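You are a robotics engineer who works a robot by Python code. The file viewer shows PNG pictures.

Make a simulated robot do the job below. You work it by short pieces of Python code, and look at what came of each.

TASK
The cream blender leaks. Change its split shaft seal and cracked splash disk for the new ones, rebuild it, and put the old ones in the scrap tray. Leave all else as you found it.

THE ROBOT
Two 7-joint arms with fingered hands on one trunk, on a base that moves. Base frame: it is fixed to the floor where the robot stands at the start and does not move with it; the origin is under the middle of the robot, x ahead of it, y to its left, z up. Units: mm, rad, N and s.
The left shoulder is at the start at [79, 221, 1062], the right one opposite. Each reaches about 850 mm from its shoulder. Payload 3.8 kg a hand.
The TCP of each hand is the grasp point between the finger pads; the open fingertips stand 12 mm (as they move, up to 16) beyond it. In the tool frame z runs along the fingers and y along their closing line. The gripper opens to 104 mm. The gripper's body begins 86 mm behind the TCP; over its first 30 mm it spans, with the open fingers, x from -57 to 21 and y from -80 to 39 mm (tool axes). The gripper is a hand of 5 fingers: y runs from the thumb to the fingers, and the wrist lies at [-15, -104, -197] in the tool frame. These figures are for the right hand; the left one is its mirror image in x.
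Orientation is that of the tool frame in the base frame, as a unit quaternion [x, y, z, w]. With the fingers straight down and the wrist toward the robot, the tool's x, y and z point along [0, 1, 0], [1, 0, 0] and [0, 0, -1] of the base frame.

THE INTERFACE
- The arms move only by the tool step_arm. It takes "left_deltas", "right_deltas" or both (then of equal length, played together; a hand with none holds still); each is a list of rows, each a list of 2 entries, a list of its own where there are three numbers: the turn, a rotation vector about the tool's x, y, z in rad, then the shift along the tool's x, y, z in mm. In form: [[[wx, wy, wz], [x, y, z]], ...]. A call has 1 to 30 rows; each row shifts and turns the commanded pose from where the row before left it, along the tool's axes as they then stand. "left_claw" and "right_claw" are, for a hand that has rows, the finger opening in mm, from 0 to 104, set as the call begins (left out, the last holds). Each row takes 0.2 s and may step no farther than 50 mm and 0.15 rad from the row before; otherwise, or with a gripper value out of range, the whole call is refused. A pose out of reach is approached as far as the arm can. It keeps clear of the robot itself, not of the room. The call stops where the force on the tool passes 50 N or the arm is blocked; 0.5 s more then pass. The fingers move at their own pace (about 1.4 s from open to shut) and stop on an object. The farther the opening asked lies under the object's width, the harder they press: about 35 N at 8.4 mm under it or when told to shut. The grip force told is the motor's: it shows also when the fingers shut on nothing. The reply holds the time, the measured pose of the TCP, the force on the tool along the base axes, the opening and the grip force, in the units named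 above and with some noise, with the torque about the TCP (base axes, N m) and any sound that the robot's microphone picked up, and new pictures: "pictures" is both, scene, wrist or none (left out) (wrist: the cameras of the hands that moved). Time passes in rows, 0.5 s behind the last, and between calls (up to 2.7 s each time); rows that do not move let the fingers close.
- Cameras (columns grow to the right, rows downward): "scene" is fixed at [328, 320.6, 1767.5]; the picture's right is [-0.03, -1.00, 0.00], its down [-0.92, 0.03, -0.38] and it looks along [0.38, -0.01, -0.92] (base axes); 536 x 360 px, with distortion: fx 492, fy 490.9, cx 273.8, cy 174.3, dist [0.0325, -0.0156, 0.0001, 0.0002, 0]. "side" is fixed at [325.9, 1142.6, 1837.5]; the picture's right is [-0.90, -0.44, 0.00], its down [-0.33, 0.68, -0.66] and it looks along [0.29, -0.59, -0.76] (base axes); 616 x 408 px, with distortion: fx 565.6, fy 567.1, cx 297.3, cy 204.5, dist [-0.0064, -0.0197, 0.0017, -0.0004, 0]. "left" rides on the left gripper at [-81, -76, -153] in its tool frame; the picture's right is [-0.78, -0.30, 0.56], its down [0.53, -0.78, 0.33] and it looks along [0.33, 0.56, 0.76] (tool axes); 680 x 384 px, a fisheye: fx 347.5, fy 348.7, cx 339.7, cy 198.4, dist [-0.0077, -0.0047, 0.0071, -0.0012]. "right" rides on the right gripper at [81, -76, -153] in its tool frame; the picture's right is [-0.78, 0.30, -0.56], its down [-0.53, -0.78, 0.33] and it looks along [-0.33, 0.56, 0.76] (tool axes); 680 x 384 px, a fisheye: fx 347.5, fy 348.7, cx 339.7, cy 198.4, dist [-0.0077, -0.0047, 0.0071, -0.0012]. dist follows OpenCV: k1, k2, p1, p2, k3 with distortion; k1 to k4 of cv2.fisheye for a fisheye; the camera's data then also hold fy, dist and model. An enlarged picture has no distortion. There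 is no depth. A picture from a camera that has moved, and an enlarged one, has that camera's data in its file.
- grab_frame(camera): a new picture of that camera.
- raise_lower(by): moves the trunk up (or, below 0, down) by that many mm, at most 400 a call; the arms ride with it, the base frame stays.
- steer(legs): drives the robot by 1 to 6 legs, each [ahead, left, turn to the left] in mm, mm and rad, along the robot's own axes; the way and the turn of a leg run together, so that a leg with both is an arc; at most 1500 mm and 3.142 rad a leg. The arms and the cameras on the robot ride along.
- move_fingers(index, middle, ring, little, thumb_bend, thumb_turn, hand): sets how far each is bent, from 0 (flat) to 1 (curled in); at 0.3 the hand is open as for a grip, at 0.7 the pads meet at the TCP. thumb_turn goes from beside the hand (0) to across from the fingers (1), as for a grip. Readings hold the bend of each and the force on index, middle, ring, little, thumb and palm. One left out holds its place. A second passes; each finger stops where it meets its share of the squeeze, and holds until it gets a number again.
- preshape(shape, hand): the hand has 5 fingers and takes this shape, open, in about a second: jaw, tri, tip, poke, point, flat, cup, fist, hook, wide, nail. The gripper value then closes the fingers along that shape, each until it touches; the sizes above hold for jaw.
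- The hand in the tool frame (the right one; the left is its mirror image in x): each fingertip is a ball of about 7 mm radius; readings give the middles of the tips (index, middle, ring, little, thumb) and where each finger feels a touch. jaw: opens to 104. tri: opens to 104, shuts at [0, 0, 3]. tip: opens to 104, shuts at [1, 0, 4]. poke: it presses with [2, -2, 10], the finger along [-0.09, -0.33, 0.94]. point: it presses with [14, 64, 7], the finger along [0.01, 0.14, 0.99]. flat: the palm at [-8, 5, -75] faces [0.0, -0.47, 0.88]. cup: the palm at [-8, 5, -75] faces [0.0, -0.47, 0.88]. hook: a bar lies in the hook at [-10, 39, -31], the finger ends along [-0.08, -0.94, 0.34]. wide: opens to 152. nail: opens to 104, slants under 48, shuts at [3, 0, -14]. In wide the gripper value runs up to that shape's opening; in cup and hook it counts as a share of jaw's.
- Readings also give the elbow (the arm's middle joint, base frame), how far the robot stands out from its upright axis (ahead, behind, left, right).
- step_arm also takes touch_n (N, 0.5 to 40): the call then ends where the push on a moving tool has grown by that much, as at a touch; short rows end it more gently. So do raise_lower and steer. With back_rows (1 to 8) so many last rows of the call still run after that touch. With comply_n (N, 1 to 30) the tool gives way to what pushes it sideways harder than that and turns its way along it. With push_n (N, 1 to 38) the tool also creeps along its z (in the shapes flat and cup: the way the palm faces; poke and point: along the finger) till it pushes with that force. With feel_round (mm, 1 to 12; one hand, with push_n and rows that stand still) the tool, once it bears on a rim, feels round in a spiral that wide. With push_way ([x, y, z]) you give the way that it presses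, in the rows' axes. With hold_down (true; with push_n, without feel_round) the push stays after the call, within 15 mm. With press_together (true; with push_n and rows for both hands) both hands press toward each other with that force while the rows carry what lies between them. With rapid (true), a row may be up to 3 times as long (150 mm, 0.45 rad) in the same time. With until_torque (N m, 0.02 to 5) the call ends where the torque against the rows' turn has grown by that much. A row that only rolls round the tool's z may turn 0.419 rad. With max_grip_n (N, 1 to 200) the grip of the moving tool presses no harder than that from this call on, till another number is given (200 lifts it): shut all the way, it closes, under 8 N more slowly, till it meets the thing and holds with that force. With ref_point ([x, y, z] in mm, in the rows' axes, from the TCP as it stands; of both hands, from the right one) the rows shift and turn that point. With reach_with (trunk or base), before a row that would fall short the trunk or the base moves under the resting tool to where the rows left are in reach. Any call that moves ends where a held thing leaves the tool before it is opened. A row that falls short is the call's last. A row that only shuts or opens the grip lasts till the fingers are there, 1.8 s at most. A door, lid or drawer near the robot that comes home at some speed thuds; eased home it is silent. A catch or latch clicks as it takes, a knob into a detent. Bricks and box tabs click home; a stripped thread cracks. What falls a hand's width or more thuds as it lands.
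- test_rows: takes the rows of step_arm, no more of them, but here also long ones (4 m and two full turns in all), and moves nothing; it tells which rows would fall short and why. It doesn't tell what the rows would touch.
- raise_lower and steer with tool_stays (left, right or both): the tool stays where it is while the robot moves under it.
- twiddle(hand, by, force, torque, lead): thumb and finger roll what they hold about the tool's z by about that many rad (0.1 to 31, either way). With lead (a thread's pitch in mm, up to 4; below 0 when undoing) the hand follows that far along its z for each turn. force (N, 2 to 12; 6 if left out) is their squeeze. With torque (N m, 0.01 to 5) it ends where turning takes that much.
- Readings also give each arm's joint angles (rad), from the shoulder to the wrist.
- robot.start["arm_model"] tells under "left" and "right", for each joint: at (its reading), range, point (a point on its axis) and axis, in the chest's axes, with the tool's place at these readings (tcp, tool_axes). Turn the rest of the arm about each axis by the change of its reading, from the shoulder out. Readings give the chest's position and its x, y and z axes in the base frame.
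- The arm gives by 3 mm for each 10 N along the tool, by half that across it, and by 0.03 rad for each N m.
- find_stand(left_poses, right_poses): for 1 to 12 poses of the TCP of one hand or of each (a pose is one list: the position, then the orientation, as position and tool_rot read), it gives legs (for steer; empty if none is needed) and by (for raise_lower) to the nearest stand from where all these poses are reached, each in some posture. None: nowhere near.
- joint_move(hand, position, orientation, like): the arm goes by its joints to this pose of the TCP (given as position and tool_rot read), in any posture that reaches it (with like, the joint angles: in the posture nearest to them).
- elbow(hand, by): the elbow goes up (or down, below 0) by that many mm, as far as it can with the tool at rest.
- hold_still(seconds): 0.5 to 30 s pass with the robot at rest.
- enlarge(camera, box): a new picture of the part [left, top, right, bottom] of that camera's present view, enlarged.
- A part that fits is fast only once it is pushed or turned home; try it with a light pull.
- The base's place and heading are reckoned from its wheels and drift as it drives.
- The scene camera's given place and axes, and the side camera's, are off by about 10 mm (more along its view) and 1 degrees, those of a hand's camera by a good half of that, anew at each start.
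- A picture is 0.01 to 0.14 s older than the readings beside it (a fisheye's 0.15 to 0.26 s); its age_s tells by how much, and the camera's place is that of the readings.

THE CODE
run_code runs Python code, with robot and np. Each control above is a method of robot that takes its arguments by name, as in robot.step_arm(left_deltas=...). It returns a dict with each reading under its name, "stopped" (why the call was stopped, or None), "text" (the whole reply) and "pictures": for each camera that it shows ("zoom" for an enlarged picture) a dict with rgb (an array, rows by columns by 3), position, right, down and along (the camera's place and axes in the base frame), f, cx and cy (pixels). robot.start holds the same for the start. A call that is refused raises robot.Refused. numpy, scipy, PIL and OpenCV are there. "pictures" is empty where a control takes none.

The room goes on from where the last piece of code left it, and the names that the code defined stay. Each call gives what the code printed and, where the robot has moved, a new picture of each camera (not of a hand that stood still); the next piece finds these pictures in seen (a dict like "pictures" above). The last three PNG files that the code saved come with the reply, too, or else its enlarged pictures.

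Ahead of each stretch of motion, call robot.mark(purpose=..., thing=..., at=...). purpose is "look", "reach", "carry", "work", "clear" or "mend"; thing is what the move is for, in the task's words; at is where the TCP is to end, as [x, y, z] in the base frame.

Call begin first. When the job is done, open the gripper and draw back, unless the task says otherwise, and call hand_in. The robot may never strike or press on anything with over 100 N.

Request:
begin()

```text
The code runs in /workdir/runs/start0.
time_s: 0.0
left_position: [385.1, 421.1, 1007.8]
left_tool_rot: [0.707, 0.708, 0.0, 0.0]
left_wrist_force: [-0.5, 0.1, 0.6]
left_torque: [0.03, 0.0, 0.04]
left_gripper_width: 103.5
left_gripper_force: 0.0
left_shape: jaw
left_bend: [0.3, 0.3, 0.3, 0.3, 0.3, 0.97]
left_finger forces: [0.0, 0.0, 0.0, 0.0, 0.0, 0.0]
left_fingertips: [[-6.1, 58.2, 2.5], [11.1, 58.9, 4.4], [28.3, 59.8, -0.1], [43.5, 57.0, -19.4], [0.7, -58.8, 2.8]]
left_joint angles: [0.365, 0.988, 0.782, 2.231, 1.257, -1.997, 0.227]
left_elbow: [116.8, 476.2, 924.7]
right_position: [428.9, 21.4, 983.6]
right_tool_rot: [0.707, 0.707, 0.0, 0.0]
right_wrist_force: [0.2, -0.2, -0.5]
right_torque: [0.0, 0.03, 0.02]
right_gripper_width: 103.5
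right_gripper_force: 0.0
right_shape: jaw
right_bend: [0.3, 0.3, 0.3, 0.3, 0.3, 0.97]
right_finger forces: [0.0, 0.0, 0.0, 0.0, 0.1, 0.1]
right_fingertips: [[6.3, 58.4, 3.2], [-11.4, 59.3, 3.7], [-27.9, 59.3, -0.3], [-42.5, 57.0, -19.2], [0.1, -58.9, 2.6]]
right_joint angles: [1.785, 0.363, -1.169, 2.121, -2.077, 1.972, -1.62]
right_elbow: [362.3, -301.0, 1066.5]
trunk travel left (down, up): [-150.0, 306.0]
robot x, y, heading: [1.2, 0.1, 0.004]
stands out: [506.0, 316.0, 546.0, 366.0]
chest position: [40.8, -0.5, 1071.3]
chest axes: [[0.97, 0.0, -0.243], [0.0, 1.0, -0.0001], [0.243, 0.0001, 0.97]]
at 0 s; pictures: scene, right, left, side
```

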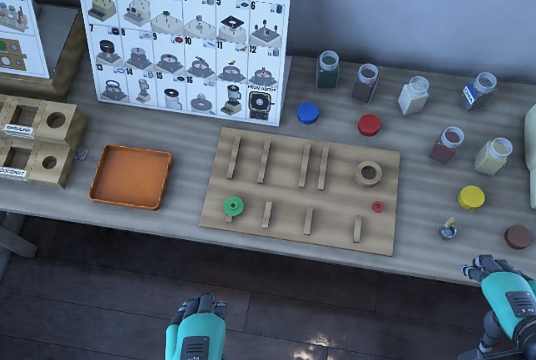

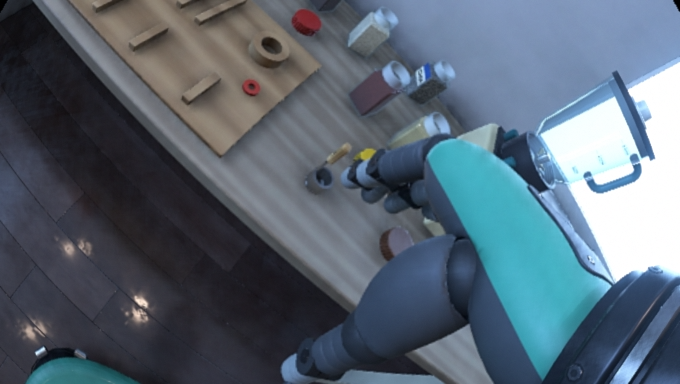

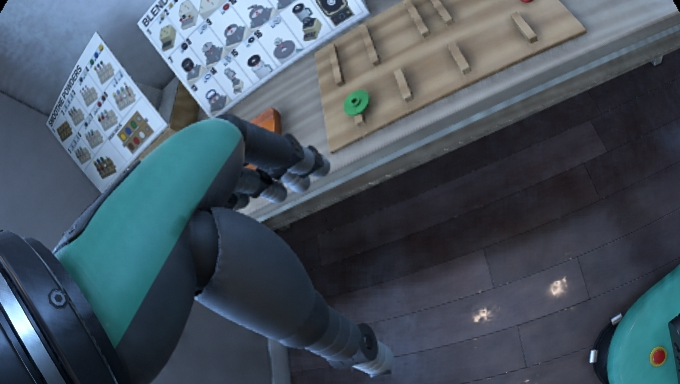

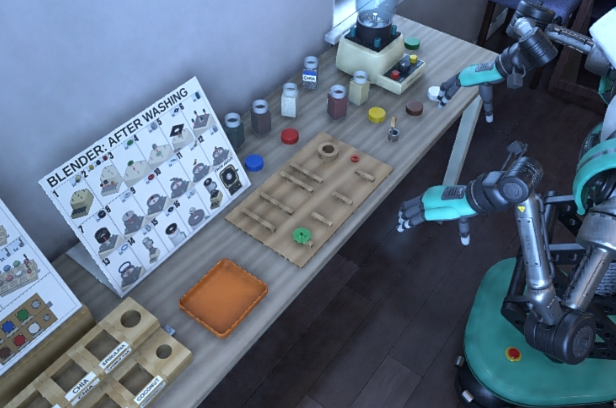

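```python
from PIL import Image
def sv(p,name):
    Image.fromarray(p['rgb']).save(name)
def zoom(cam,box,name):
    r=robot.enlarge(camera=cam,box=box)
    p=r['pictures']['zoom']; sv(p,name); return p
p=zoom('side',[35,70,255,300],'a.png'); print(p['rgb'].shape, {k:v for k,v in p.items() if k!='rgb'})
p=zoom('scene',[80,0,300,130],'b.png')
p=zoom('side',[320,0,450,130],'c.png')
print(robot.start.keys())
print(robot.start['arm_model'])
```

```text
(411, 616, 3) {'position': array([ 325.9, 1142.6, 1837.5]), 'right': array([-0.8967, -0.4426,  0.    ]), 'down': array([-0.3342,  0.6771, -0.6556]), 'along': array([ 0.2902, -0.5879, -0.7551]), 'f': 1009.5, 'cx': 578.6, 'cy': 240.7, 'age_s': 0.04}
dict_keys(['stopped', 'text', 'time_s', 'left_position', 'left_tool_rot', 'left_wrist_force', 'left_torque', 'left_gripper_width', 'left_gripper_force', 'left_shape', 'left_bend', 'left_finger forces', 'left_fingertips', 'left_joint angles', 'left_elbow', 'right_position', 'right_tool_rot', 'right_wrist_force', 'right_torque', 'right_gripper_width', 'right_gripper_force', 'right_shape', 'right_bend', 'right_finger forces', 'right_fingertips', 'right_joint angles', 'right_elbow', 'trunk travel left (down, up)', 'robot x, y, heading', 'stands out', 'chest position', 'chest axes', 'pictures', 'arm_model'])
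{'left': {'at': [0.3653, 0.98855, 0.78208, 2.23036, 1.25629, -1.99596, 0.22777], 'range': [[-1.15192, 2.96706], [-0.40143, 2.56563], [-2.56563, 2.56563], [0.03491, 2.51327], [-2.86234, 2.86234], [-2.00713, 2.00713], [-3.00197, 3.00197]], 'point': [[39.7, 152.0, 0.2], [39.7, 221.0, 0.2], [56.9, 294.2, -44.8], [110.4, 476.4, -125.9], [148.1, 481.3, -23.7], [200.9, 435.5, 188.0], [243.7, 435.5, 153.5]], 'axis': [[0.0, -1.0, -0.0001], [0.9339, 0.0, 0.3574], [-0.1965, -0.8353, 0.5134], [0.87, -0.39, -0.3015], [-0.2369, 0.2056, -0.9495], [-0.1419, -0.9742, -0.1756], [-0.7778, 0.0001, 0.6285]], 'slides': [False, False, False, False, False, False, False], 'tcp': [350.1, 420.5, 22.1], 'tool_axes': [[0.0, 1.0, -0.0001], [0.97, 0.0, 0.243], [0.243, -0.0001, -0.97]]}, 'right': {'at': [1.78582, 0.36355, -1.16867, 2.12075, -2.07677, 1.97257, -1.61984], 'range': [[-1.15192, 2.96706], [-0.40143, 2.56563], [-2.56563, 2.56563], [0.03491, 2.51327], [-2.86234, 2.86234], [-2.00713, 2.00713], [-3.00197, 3.00197]], 'point': [[39.7, -152.2, 0.2], [39.7, -221.2, 0.2], [119.7, -252.4, 17.7], [313.3, -299.6, 71.8], [311.0, -198.8, 113.4], [249.4, 6.2, 176.1], [292.2, 6.2, 141.6]], 'axis': [[0.0, -1.0, -0.0001], [0.2135, 0.0001, -0.9769], [0.9131, -0.3555, 0.1996], [-0.3325, -0.366, 0.8692], [-0.276, 0.919, 0.2814], [-0.6278, 0.0493, -0.7769], [0.7778, 0.0005, -0.6285]], 'slides': [False, False, False, False, False, False, False], 'tcp': [398.7, 21.3, 10.2], 'tool_axes': [[-0.0002, 1.0, 0.0005], [0.97, 0.0001, 0.2429], [0.2429, 0.0005, -0.97]]}}
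at 0 s; pictures: a.png, b.png, c.png
```

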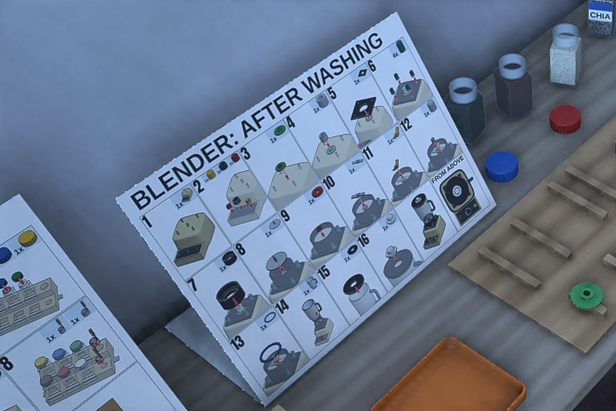

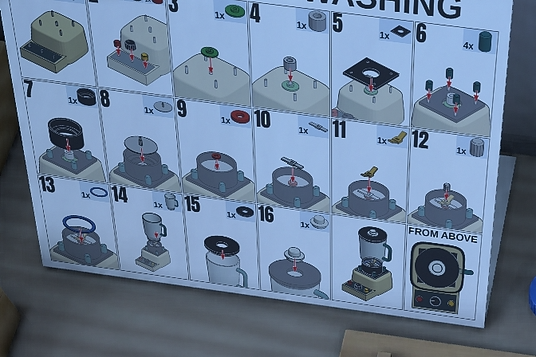

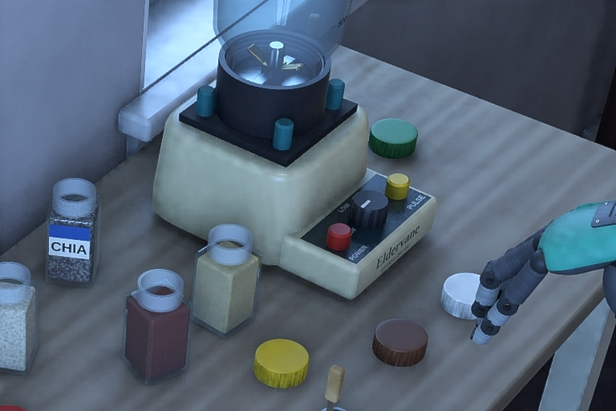

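```python
def zoom(cam,box,name,scale=2):
    r=robot.enlarge(camera=cam,box=box)
    p=r['pictures']['zoom']
    im=Image.fromarray(p['rgb']); im=im.resize((int(im.width*scale),int(im.height*scale)),Image.LANCZOS); im.save(name); return p
p=zoom('scene',[85,0,190,70],'a.png')
p=zoom('scene',[180,0,290,73],'b.png')
p=zoom('scene',[90,55,195,125],'c.png')
```

```text
at 0 s; pictures: a.png, b.png, c.png
```

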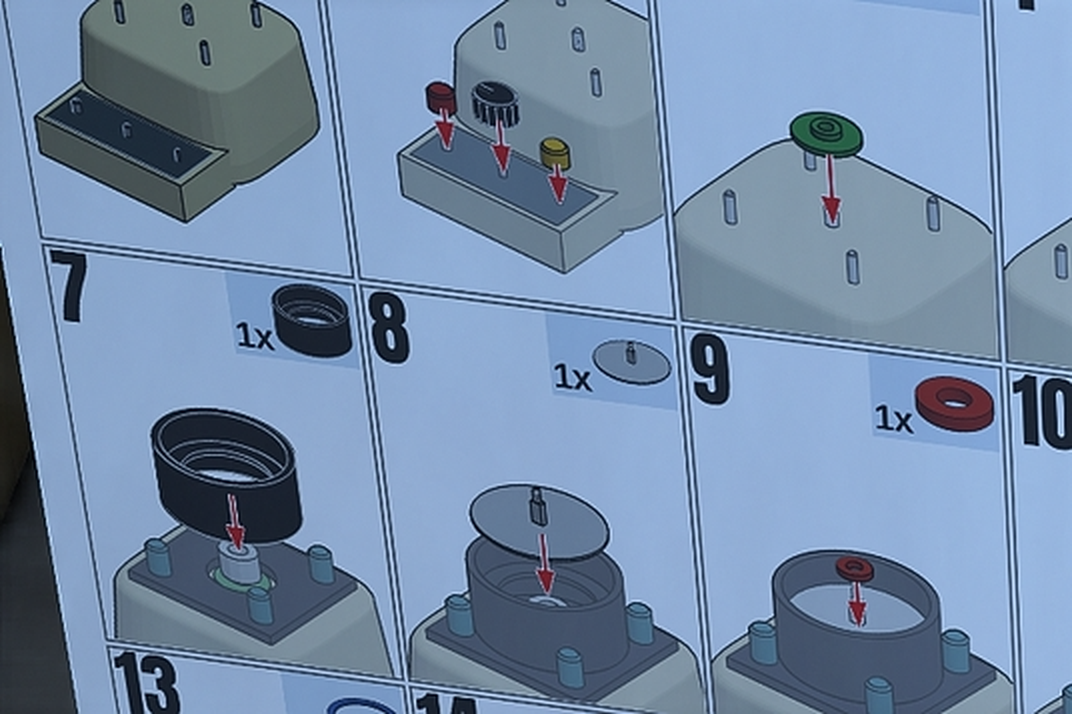

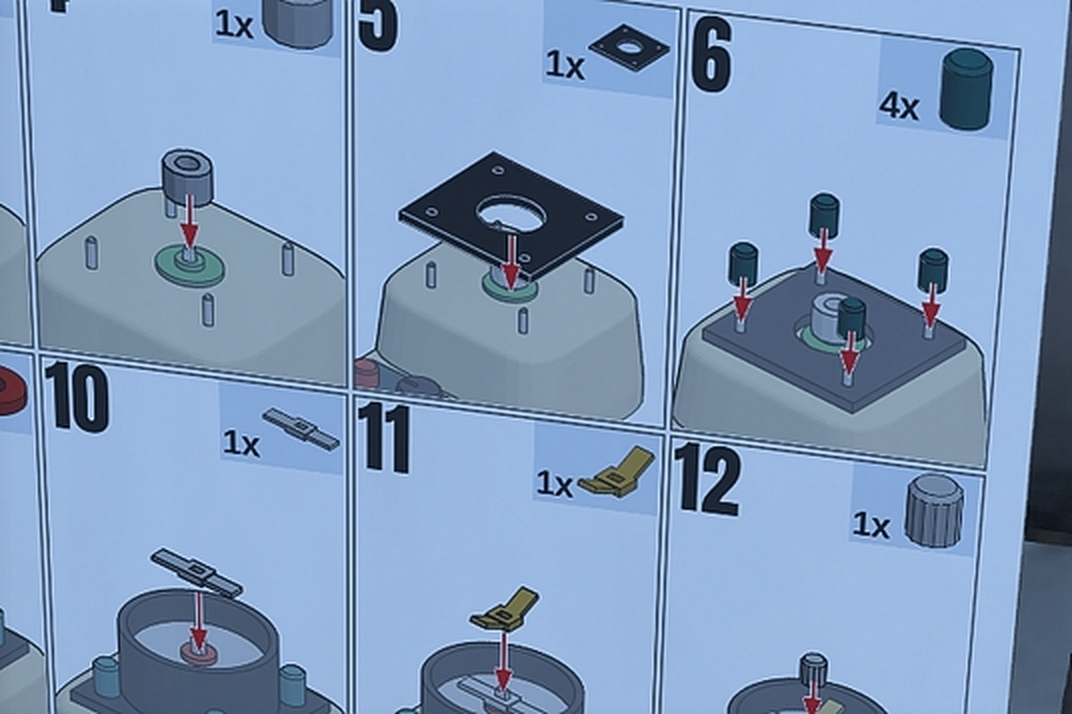

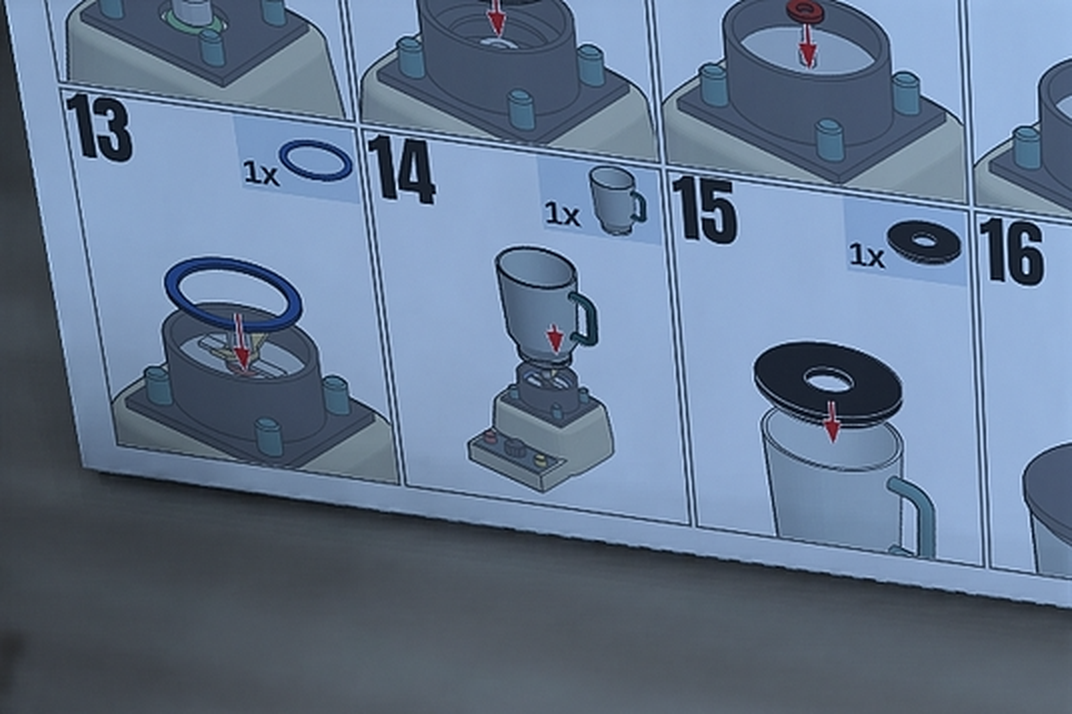

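```python
p=zoom('scene',[185,58,290,128],'a.png')
p=zoom('scene',[195,120,405,260],'b.png')
p=zoom('side',[340,0,430,100],'c.png')
```

```text
at 0 s; pictures: a.png, b.png, c.png
```

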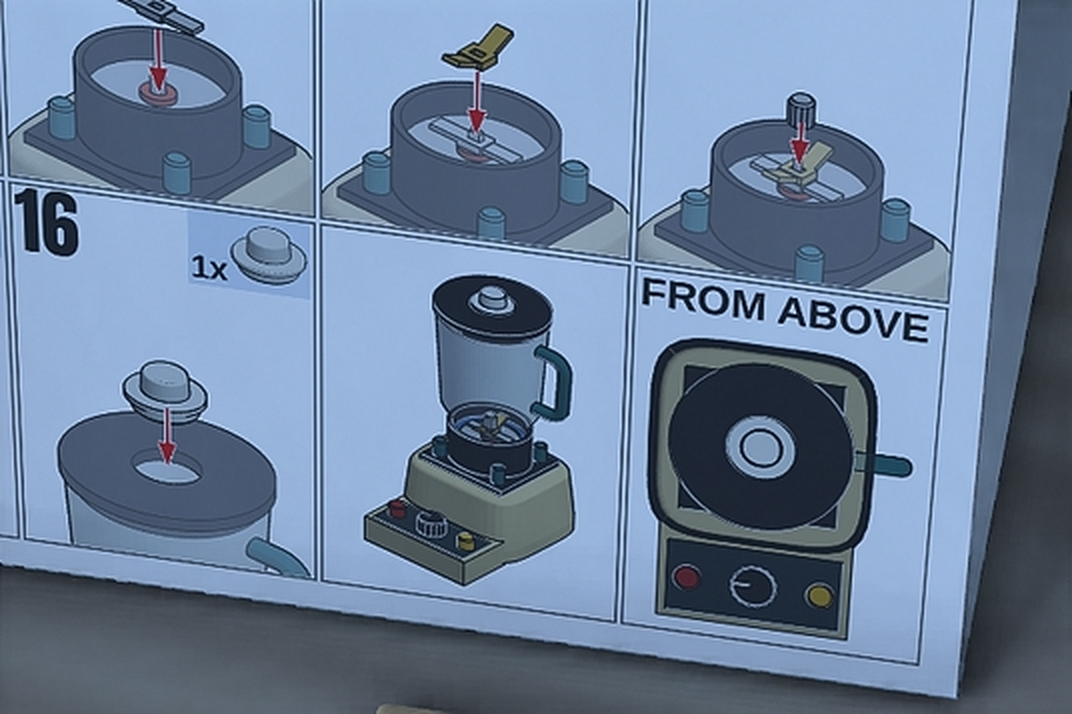

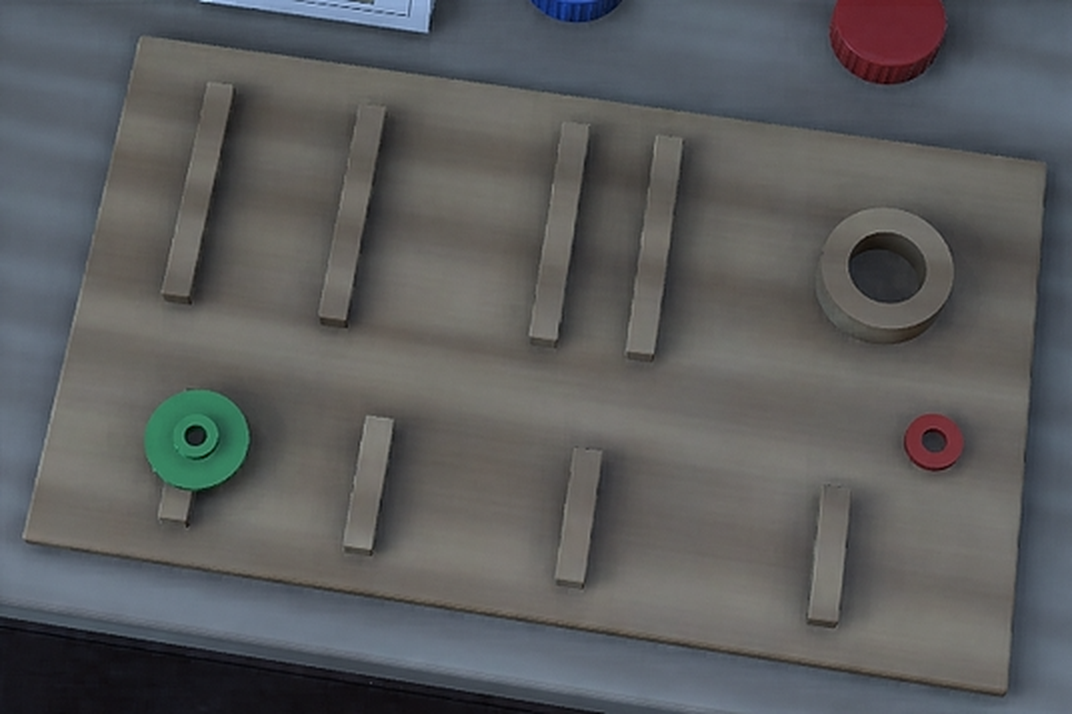

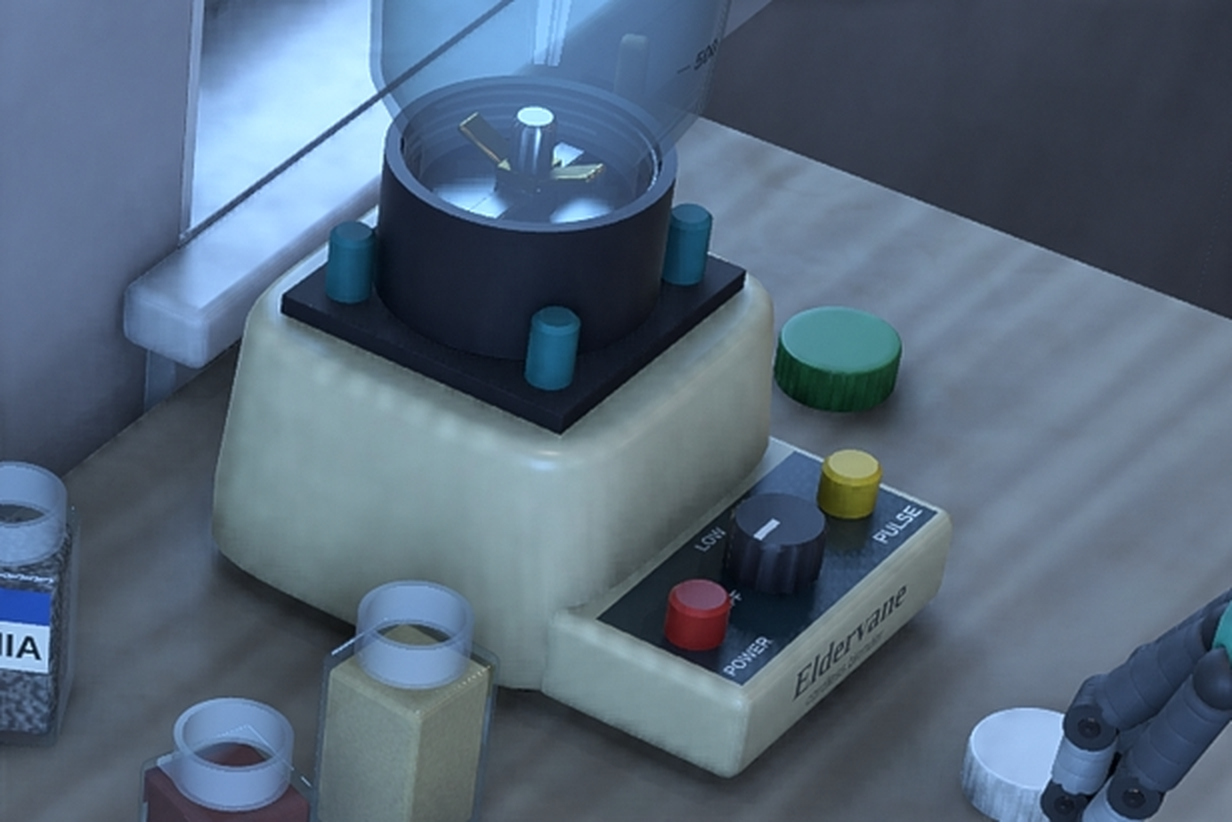

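```python
p=zoom('right',[470,50,680,220],'a.png')
p=zoom('scene',[400,60,536,280],'b.png')
p=zoom('side',[370,95,430,155],'c.png')
```

```text
at 0 s; pictures: a.png, b.png, c.png
```

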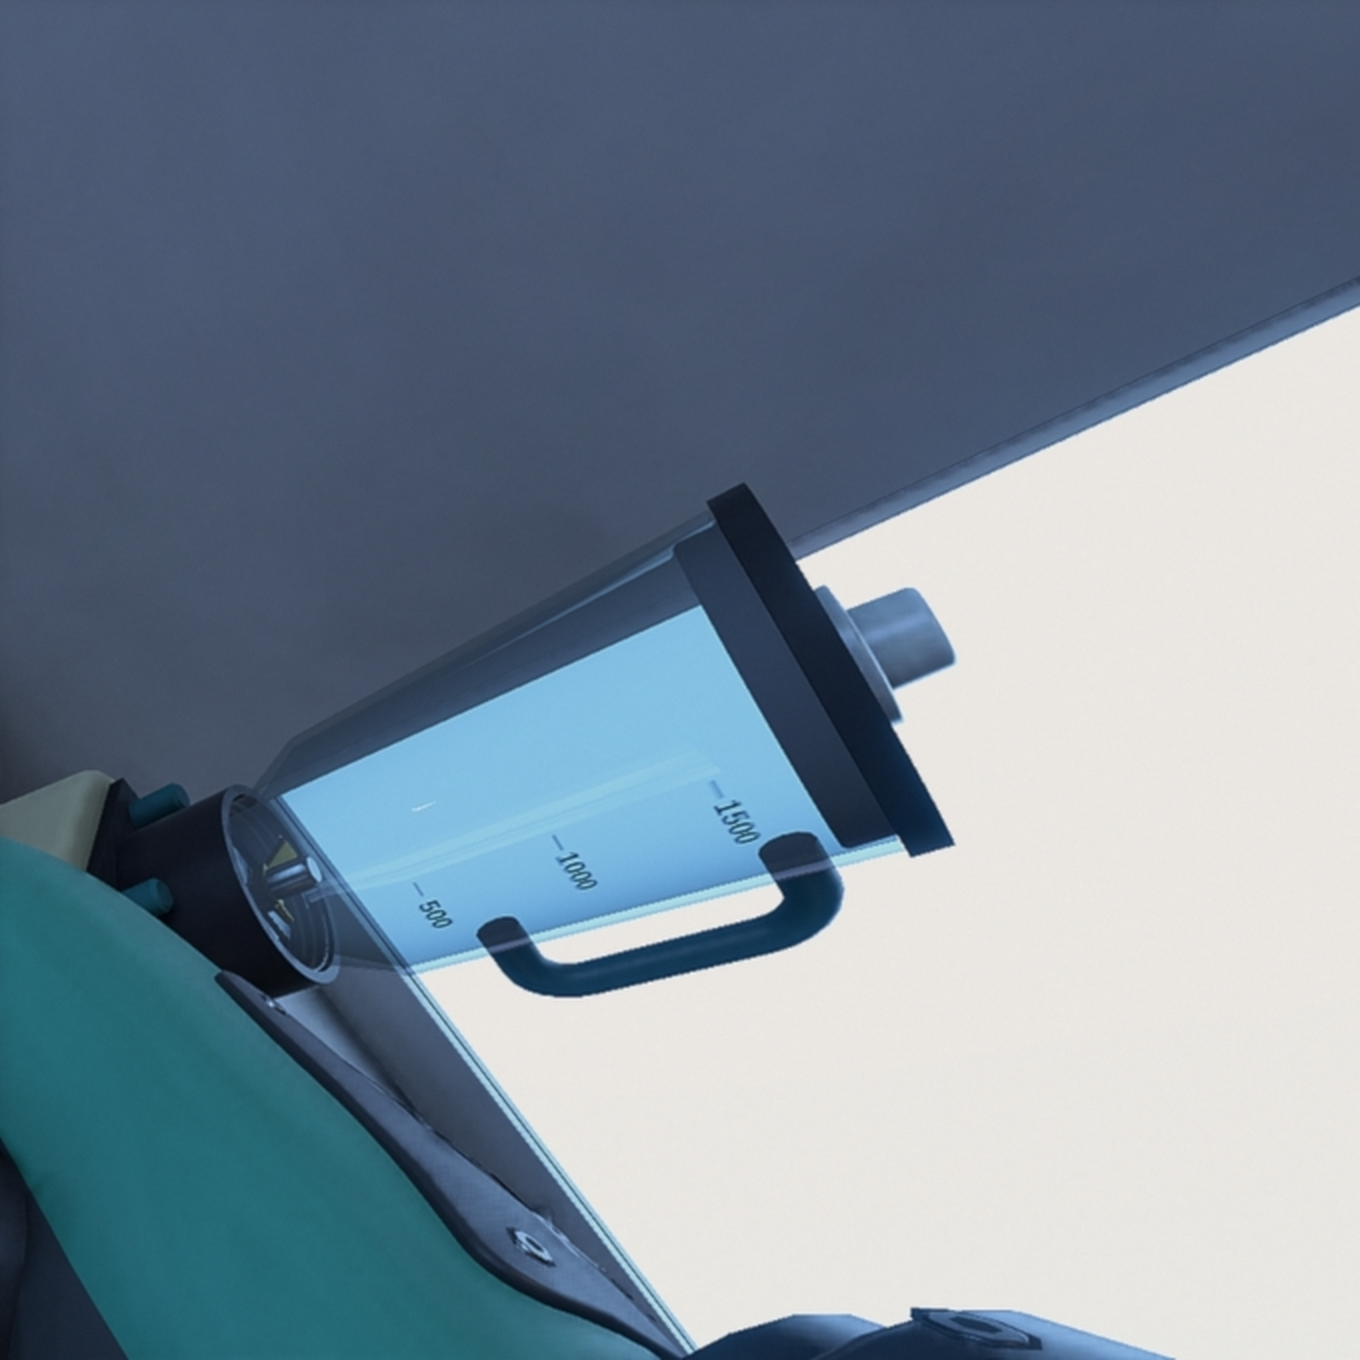

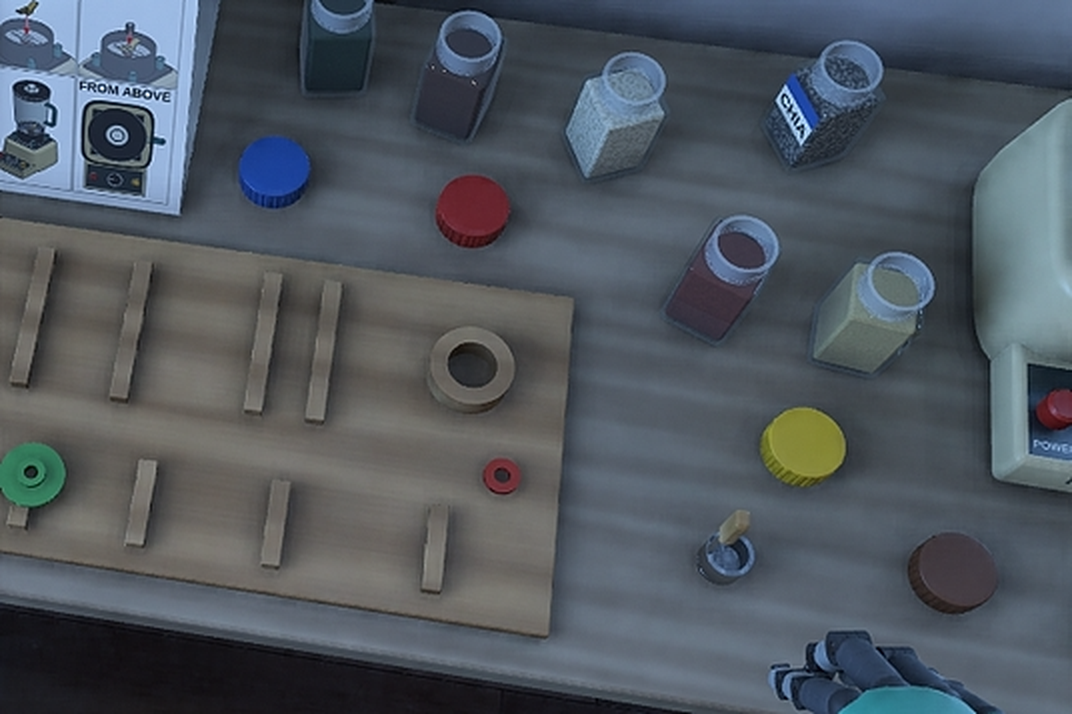

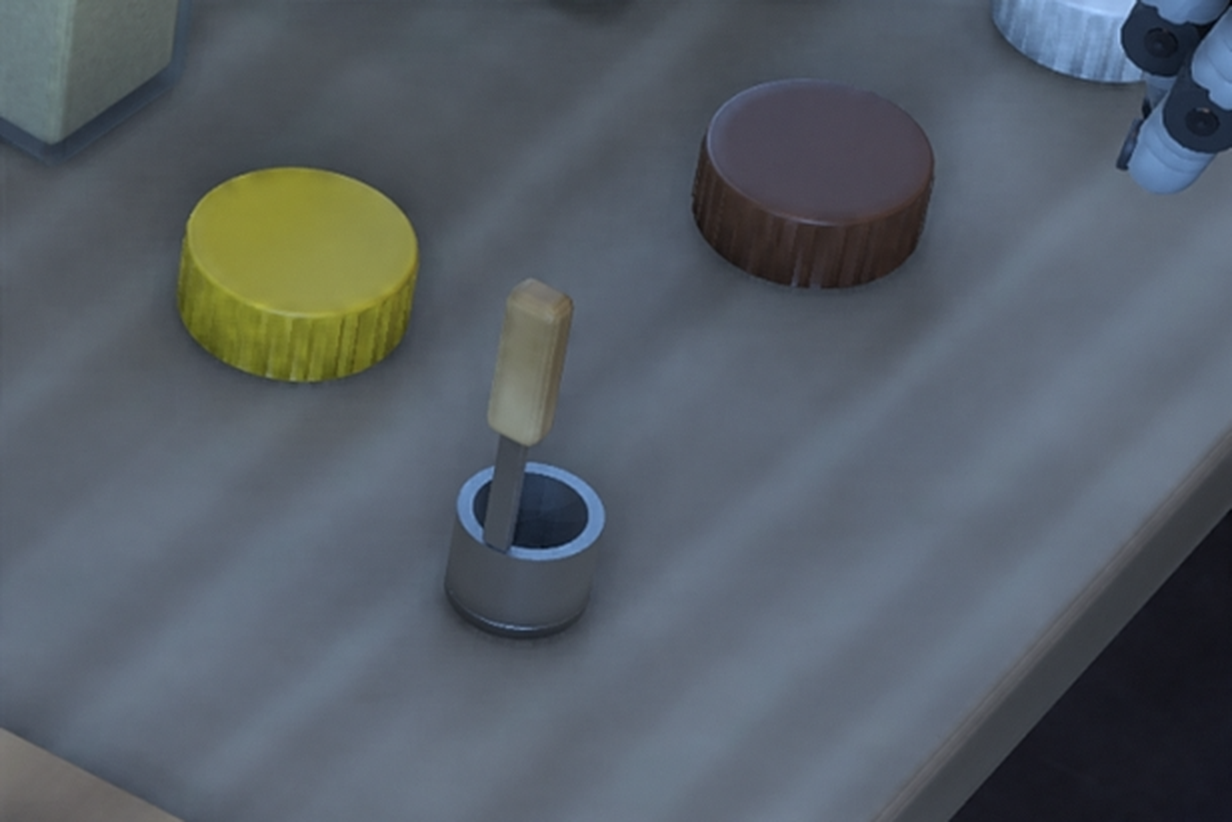

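```python
import cv2, pickle, json, os
from scipy.spatial.transform import Rotation as Rot
from scipy.optimize import least_squares
np.set_printoptions(precision=2,suppress=True,linewidth=160)
S=robot.start['pictures']
for k,v in S.items(): print(k,{a:b for a,b in v.items() if a!='rgb'})
z=robot.enlarge(camera='right',box=[470,50,680,220])['pictures']['zoom']; print({a:b for a,b in z.items() if a!='rgb'},z['rgb'].shape)
print(robot.start['text'])
print([m for m in dir(robot) if not m.startswith('_')])
```

```text
scene {'position': array([ 328. ,  320.6, 1767.5]), 'right': array([-0.03, -1.  ,  0.  ]), 'down': array([-0.92,  0.03, -0.38]), 'along': array([ 0.38, -0.01, -0.92]), 'f': 492.0, 'cx': 273.8, 'cy': 174.3, 'fy': 490.9, 'dist': array([ 0.03, -0.02,  0.  ,  0.  ,  0.  ]), 'model': 'radial', 'age_s': 0.022}
right {'position': array([ 353.9,  103.5, 1138. ]), 'right': array([ 0.3 , -0.78,  0.56]), 'down': array([-0.78, -0.54, -0.33]), 'along': array([ 0.56, -0.33, -0.76]), 'f': 347.5, 'cx': 339.7, 'cy': 198.4, 'fy': 348.7, 'dist': array([-0.01, -0.  ,  0.01, -0.  ]), 'model': 'fisheye', 'age_s': 0.219}
left {'position': array([ 310. ,  339.9, 1160.9]), 'right': array([-0.3 , -0.78, -0.56]), 'down': array([-0.78,  0.54, -0.33]), 'along': array([ 0.56,  0.33, -0.76]), 'f': 347.5, 'cx': 339.7, 'cy': 198.4, 'fy': 348.7, 'dist': array([-0.01, -0.  ,  0.01, -0.  ]), 'model': 'fisheye', 'age_s': 0.196}
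side {'position': array([ 325.9, 1142.6, 1837.5]), 'right': array([-0.9 , -0.44,  0.  ]), 'down': array([-0.33,  0.68, -0.66]), 'along': array([ 0.29, -0.59, -0.76]), 'f': 565.6, 'cx': 297.3, 'cy': 204.5, 'fy': 567.1, 'dist': array([-0.01, -0.02,  0.  , -0.  ,  0.  ]), 'model': 'radial', 'age_s': 0.04}
{'position': array([ 353.9,  103.5, 1138. ]), 'right': array([ 0.3 , -0.78,  0.56]), 'down': array([-0.78, -0.54, -0.33]), 'along': array([ 0.56, -0.33, -0.76]), 'f': 523.4, 'cx': -206.6, 'cy': 507.5, 'age_s': 0.219} (680, 680, 3)
time_s: 0.0
left_position: [385.1, 421.1, 1007.8]
left_tool_rot: [0.707, 0.708, 0.0, 0.0]
left_wrist_force: [-0.5, 0.1, 0.6]
left_torque: [0.03, 0.0, 0.04]
left_gripper_width: 103.5
left_gripper_force: 0.0
left_shape: jaw
left_bend: [0.3, 0.3, 0.3, 0.3, 0.3, 0.97]
left_finger forces: [0.0, 0.0, 0.0, 0.0, 0.0, 0.0]
left_fingertips: [[-6.1, 58.2, 2.5], [11.1, 58.9, 4.4], [28.3, 59.8, -0.1], [43.5, 57.0, -19.4], [0.7, -58.8, 2.8]]
left_joint angles: [0.365, 0.988, 0.782, 2.231, 1.257, -1.997, 0.227]
left_elbow: [116.8, 476.2, 924.7]
right_position: [428.9, 21.4, 983.6]
right_tool_rot: [0.707, 0.707, 0.0, 0.0]
right_wrist_force: [0.2, -0.2, -0.5]
right_torque: [0.0, 0.03, 0.02]
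right_gripper_width: 103.5
right_gripper_force: 0.0
right_shape: jaw
right_bend: [0.3, 0.3, 0.3, 0.3, 0.3, 0.97]
right_finger forces: [0.0, 0.0, 0.0, 0.0, 0.1, 0.1]
right_fingertips: [[6.3, 58.4, 3.2], [-11.4, 59.3, 3.7], [-27.9, 59.3, -0.3], [-42.5, 57.0, -19.2], [0.1, -58.9, 2.6]]
right_joint angles: [1.785, 0.363, -1.169, 2.121, -2.077, 1.972, -1.62]
right_elbow: [362.3, -301.0, 1066.5]
trunk travel left (down, up): [-150.0, 306.0]
robot x, y, heading: [1.2, 0.1, 0.004]
stands out: [506.0, 316.0, 546.0, 366.0]
chest position: [40.8, -0.5, 1071.3]
chest axes: [[0.97, 0.0, -0.243], [0.0, 1.0, -0.0001], [0.243, 0.0001, 0.97]]
['Refused', 'start']
at 0 s; pictures: 014_zoom.png
```

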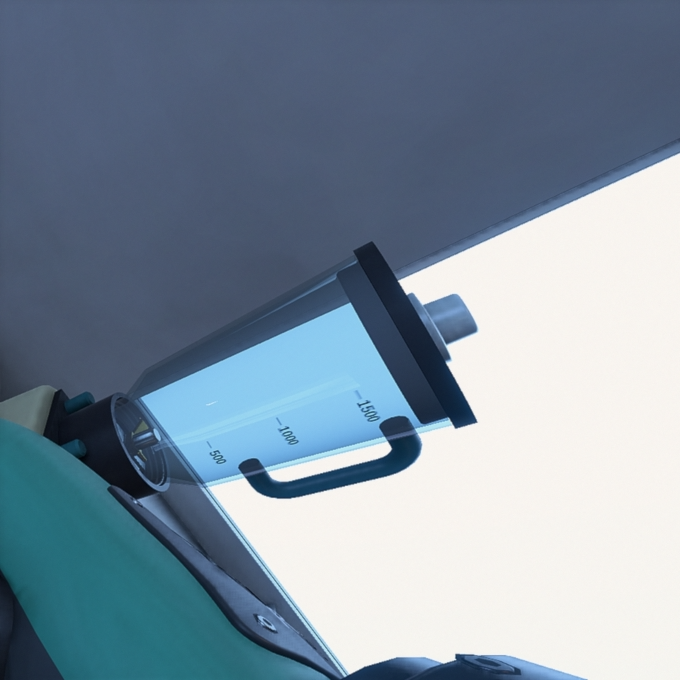

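```python
lib='''
import numpy as np, cv2, pickle
from PIL import Image, ImageDraw
from scipy.spatial.transform import Rotation as Rot
from scipy.optimize import least_squares
A=lambda *a: np.array(a[0] if len(a)==1 else a,float)
def unit(v):
    v=np.asarray(v,float); return v/np.linalg.norm(v,axis=-1,keepdims=True)
def camR(p):
    M=np.array([p['right'],p['down'],p['along']],float)
    U,_,V=np.linalg.svd(M); return U@V
def proj(p,X):
    X=np.asarray(X,float); sh=X.shape[:-1]; X=X.reshape(-1,3)
    c=(X-p['position'])@camR(p).T
    f=p['f']; fy=p.get('fy',f); m=p.get('model')
    if m=='fisheye':
        r=np.hypot(c[:,0],c[:,1]); th=np.arctan2(r,c[:,2]); k=p['dist']
        td=th*(1+k[0]*th**2+k[1]*th**4+k[2]*th**6+k[3]*th**8)
        x=c[:,0]/np.maximum(r,1e-9)*td; y=c[:,1]/np.maximum(r,1e-9)*td
    else:
        x=c[:,0]/c[:,2]; y=c[:,1]/c[:,2]
        if m=='radial':
            k1,k2,p1,p2,k3=p['dist']; r2=x*x+y*y; s=1+k1*r2+k2*r2**2+k3*r2**3
            x,y=x*s+2*p1*x*y+p2*(r2+2*x*x), y*s+p1*(r2+2*y*y)+2*p2*x*y
    return np.stack([f*x+p['cx'],fy*y+p['cy']],-1).reshape(sh+(2,))
def ray(p,uv):
    uv=np.asarray(uv,float); sh=uv.shape[:-1]; uv=uv.reshape(-1,2)
    f=p['f']; fy=p.get('fy',f); m=p.get('model')
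    x=(uv[:,0]-p['cx'])/f; y=(uv[:,1]-p['cy'])/fy
    if m=='fisheye':
        td=np.hypot(x,y); th=td.copy(); k=p['dist']
        for i in range(12): th=td/(1+k[0]*th**2+k[1]*th**4+k[2]*th**6+k[3]*th**8)
        s=np.sin(th)/np.maximum(td,1e-9); c=np.stack([x*s,y*s,np.cos(th)],-1)
    else:
        if m=='radial':
            k1,k2,p1,p2,k3=p['dist']; x0,y0=x.copy(),y.copy()
            for i in range(12):
                r2=x*x+y*y; s=1+k1*r2+k2*r2**2+k3*r2**3
                x,y=(x0-2*p1*x*y-p2*(r2+2*x*x))/s,(y0-p1*(r2+2*y*y)-2*p2*x*y)/s
        c=unit(np.stack([x,y,np.ones_like(x)],-1))
    return (c@camR(p)).reshape(sh+(3,))
def onz(p,uv,z):
    d=ray(p,uv); t=(z-p['position'][2])/d[...,2]; return p['position']+d*t[...,None]
def tri(obs):
    M=np.zeros((3,3)); b=np.zeros(3)
    for p,uv in obs:
        d=ray(p,uv); Q=np.eye(3)-np.outer(d,d); M+=Q; b+=Q@p['position']
    X=np.linalg.solve(M,b)
    e=[np.linalg.norm(np.cross(X-p['position'],ray(p,uv))) for p,uv in obs]
    return X,np.round(e,2)
def vcam(pos,X,half,n=900,up=(0,0,1),h=None):
    pos=np.asarray(pos,float); al=unit(np.asarray(X,float)-pos); rt=unit(np.cross(al,up)); dn=np.cross(al,rt)
    h=h or n
    return dict(position=pos,right=rt,down=dn,along=al,f=n/2*np.linalg.norm(np.asarray(X)-pos)/half,cx=(n-1)/2,cy=(h-1)/2,w=n,h=h)
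def render(v,srcs):
    u,w=np.meshgrid(np.arange(v['w']),np.arange(v['h'])); P=v['position']+ray(v,np.stack([u,w],-1))*500
    return sample(P,srcs)
def sample(P,srcs):
    out=np.zeros(P.shape[:2]+(3,),np.uint8)
    for s in srcs:
        q=proj(s,P).astype(np.float32); H,W=s['rgb'].shape[:2]
        ok=(q[...,0]>=1)&(q[...,0]<=W-2)&(q[...,1]>=1)&(q[...,1]<=H-2)&(((P-s['position'])@s['along'])>0)
        im=cv2.remap(s['rgb'],q[...,0],q[...,1],cv2.INTER_CUBIC); out[ok]=im[ok]
    return out
def save(img,name,ticks=100,gain=1.0,gamma=1.0):
    if gamma!=1 or gain!=1: img=np.clip(255*gain*(img/255.)**gamma,0,255).astype(np.uint8)
    im=Image.fromarray(img); d=ImageDraw.Draw(im)
    if ticks:
        for x in range(0,im.width,ticks): d.line([x,0,x,6],fill=(255,255,0)); d.text((x+2,6),str(x),fill=(255,255,0))
        for y in range(ticks,im.height,ticks): d.line([0,y,6,y],fill=(255,255,0)); d.text((8,y-5),str(y),fill=(255,255,0))
    im.save(name)
'''
open('lib.py','w').write(lib); exec(lib)
def tiles(cam,W,H,tw,th,ov=4):
    out=[]
    for y in range(0,H-ov,th-ov):
        for x in range(0,W-ov,tw-ov):
            x0=min(x,W-tw); y0=min(y,H-th)
            out.append(robot.enlarge(camera=cam,box=[x0,y0,x0+tw,y0+th])['pictures']['zoom'])
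    return out
import time; t=time.time()
REF={'scene':tiles('scene',536,360,112,76),'side':tiles('side',616,408,128,86)}
print(time.time()-t,[len(v) for v in REF.values()],REF['scene'][0]['f'],REF['side'][0]['f'])
pickle.dump((REF,S),open('ref.pkl','wb'))
v1=vcam(S['scene']['position'],onz(S['scene'],[300,185],750),260,1200,up=(1,0,0),h=800); v1['rgb']=render(v1,REF['scene']); save(v1['rgb'],'a.png')
v2=vcam(S['side']['position'],onz(S['side'],[305,195],750),260,1200,h=900); v2['rgb']=render(v2,REF['side']); save(v2['rgb'],'b.png')
```

```text
20.718530416488647 [25, 25] 2316.0 2663.0
at 0 s; pictures: a.png, b.png
```

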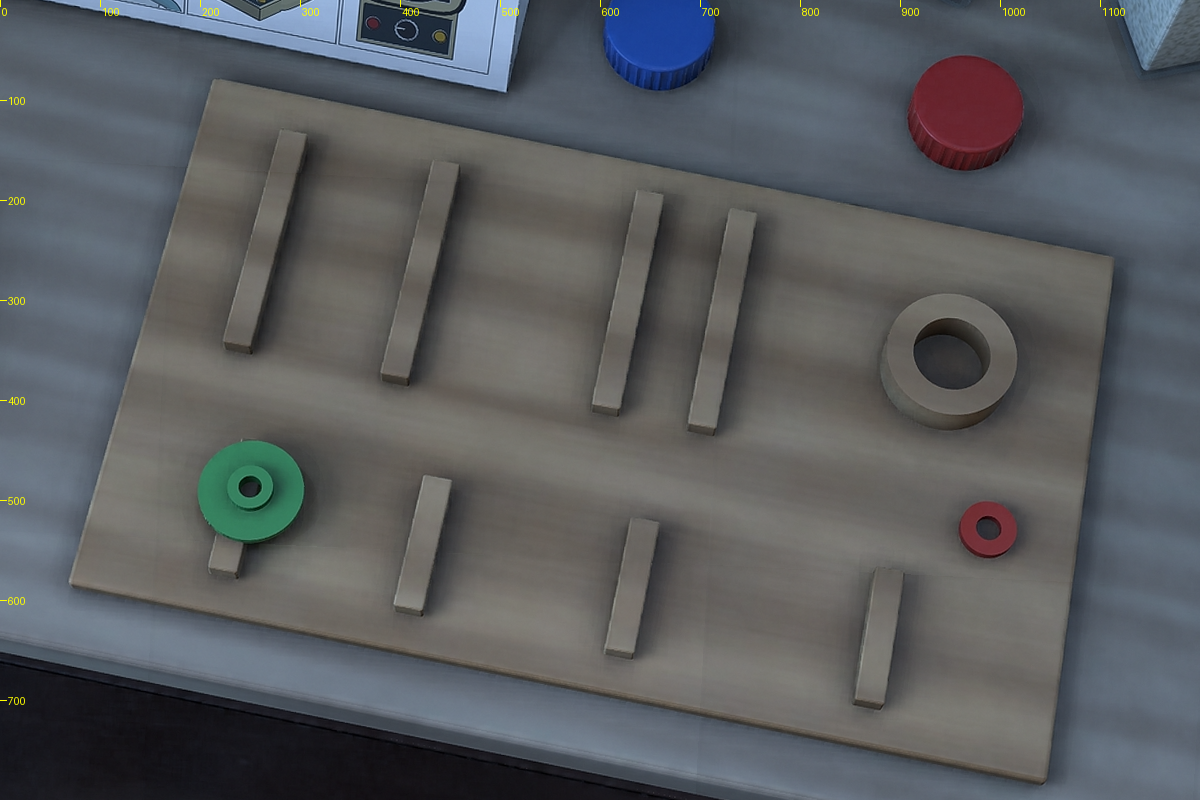

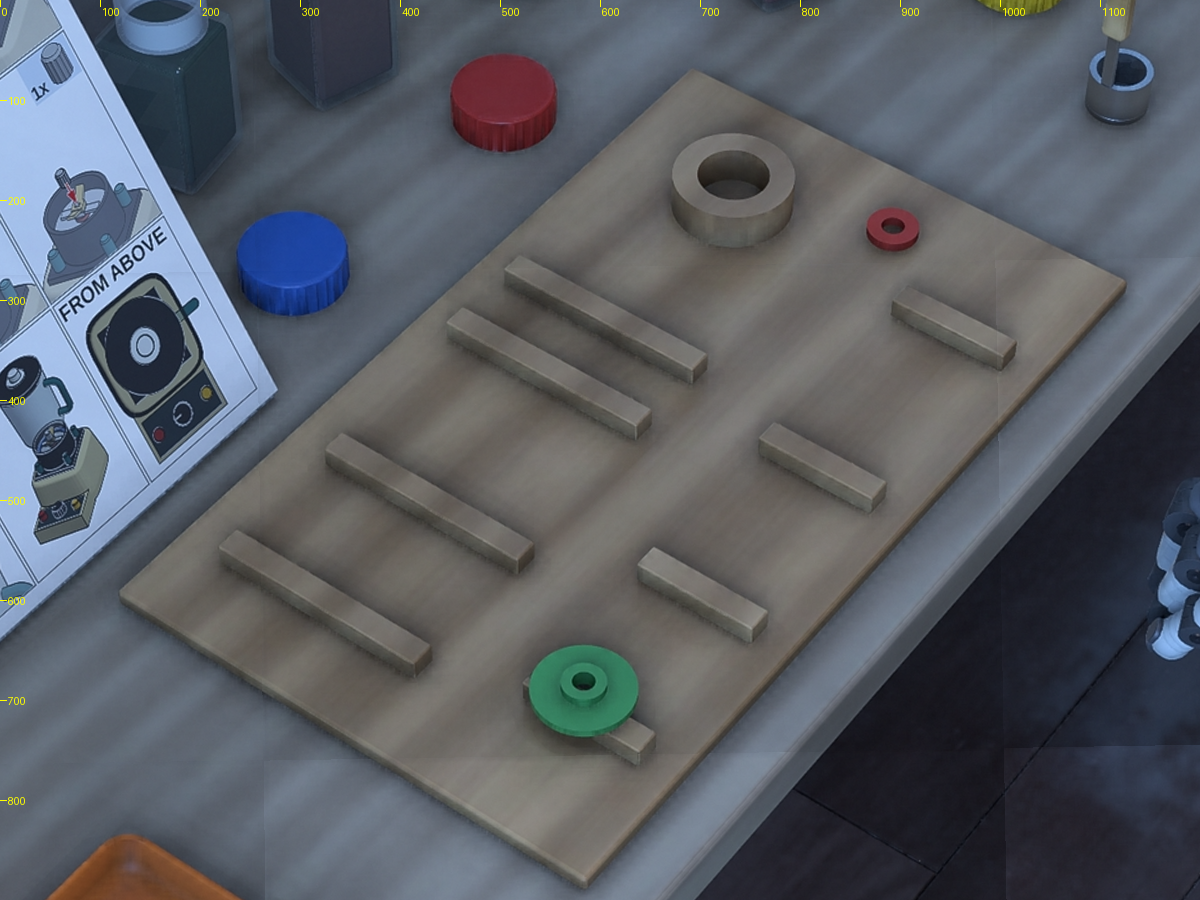

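```python
pts={'bl_far':((214,80),(121,594)),'br_far':((1114,257),(692,69)),'br_near':((1046,779),(1126,284)),'bl_near':((70,581),(586,881)),
'disk':((250,486),(583,681)),'seal':((988,528),(893,226)),'ring':((952,353),(733,174)),'redcap':((967,104),(504,88))}
for k,(a,b) in pts.items(): print(k,*tri([(v1,a),(v2,b)]))
def view(cam,X,half,name=None,n=900,h=None,up=(0,0,1),gamma=1.0,base=None,corr=None):
    b=base or robot.grab_frame(camera=cam)['pictures'][cam]
    if corr: b=corr(b,cam)
    v=vcam(b['position'],X,half,n,up,h)
    e=np.array([[u,w] for u in np.linspace(0,v['w']-1,7) for w in np.linspace(0,v['h']-1,7)])
    q=proj(b,v['position']+ray(v,e)*300); H,W=b['rgb'].shape[:2]
    box=[max(0,int(q[:,0].min())-1),max(0,int(q[:,1].min())-1),min(W,int(q[:,0].max())+2),min(H,int(q[:,1].max())+2)]
    z=robot.enlarge(camera=cam,box=box)['pictures']['zoom']
    raw=z
    if corr: z=corr(z,cam)
    v['rgb']=render(v,[z]); v['src']=z; v['raw']=raw
    if name: save(v['rgb'],name,gamma=gamma)
    return v
Xb=tri([(v1,(600,420)),(v2,(640,470))])[0]
vl=view('left',A(650,330,780),230,'a.png',1200,800)
vr=view('right',A(640,150,780),190,'b.png',1200,800)
```

```text
bl_far [875.24 424.41 759.4 ] [5.93 5.93]
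br_far [800.6   19.44 752.32] [2.71 2.71]
br_near [563.72  65.19 748.94] [3.44 3.44]
bl_near [640.81 470.63 758.2 ] [5.94 5.94]
disk [676.84 397.38 778.5 ] [5.79 5.79]
seal [669.72  85.71 759.37] [3.68 3.68]
ring [743.57 100.46 774.74] [3.63 3.63]
redcap [867.87  85.81 767.9 ] [3.26 3.26]
at 0 s; pictures: a.png, b.png
```

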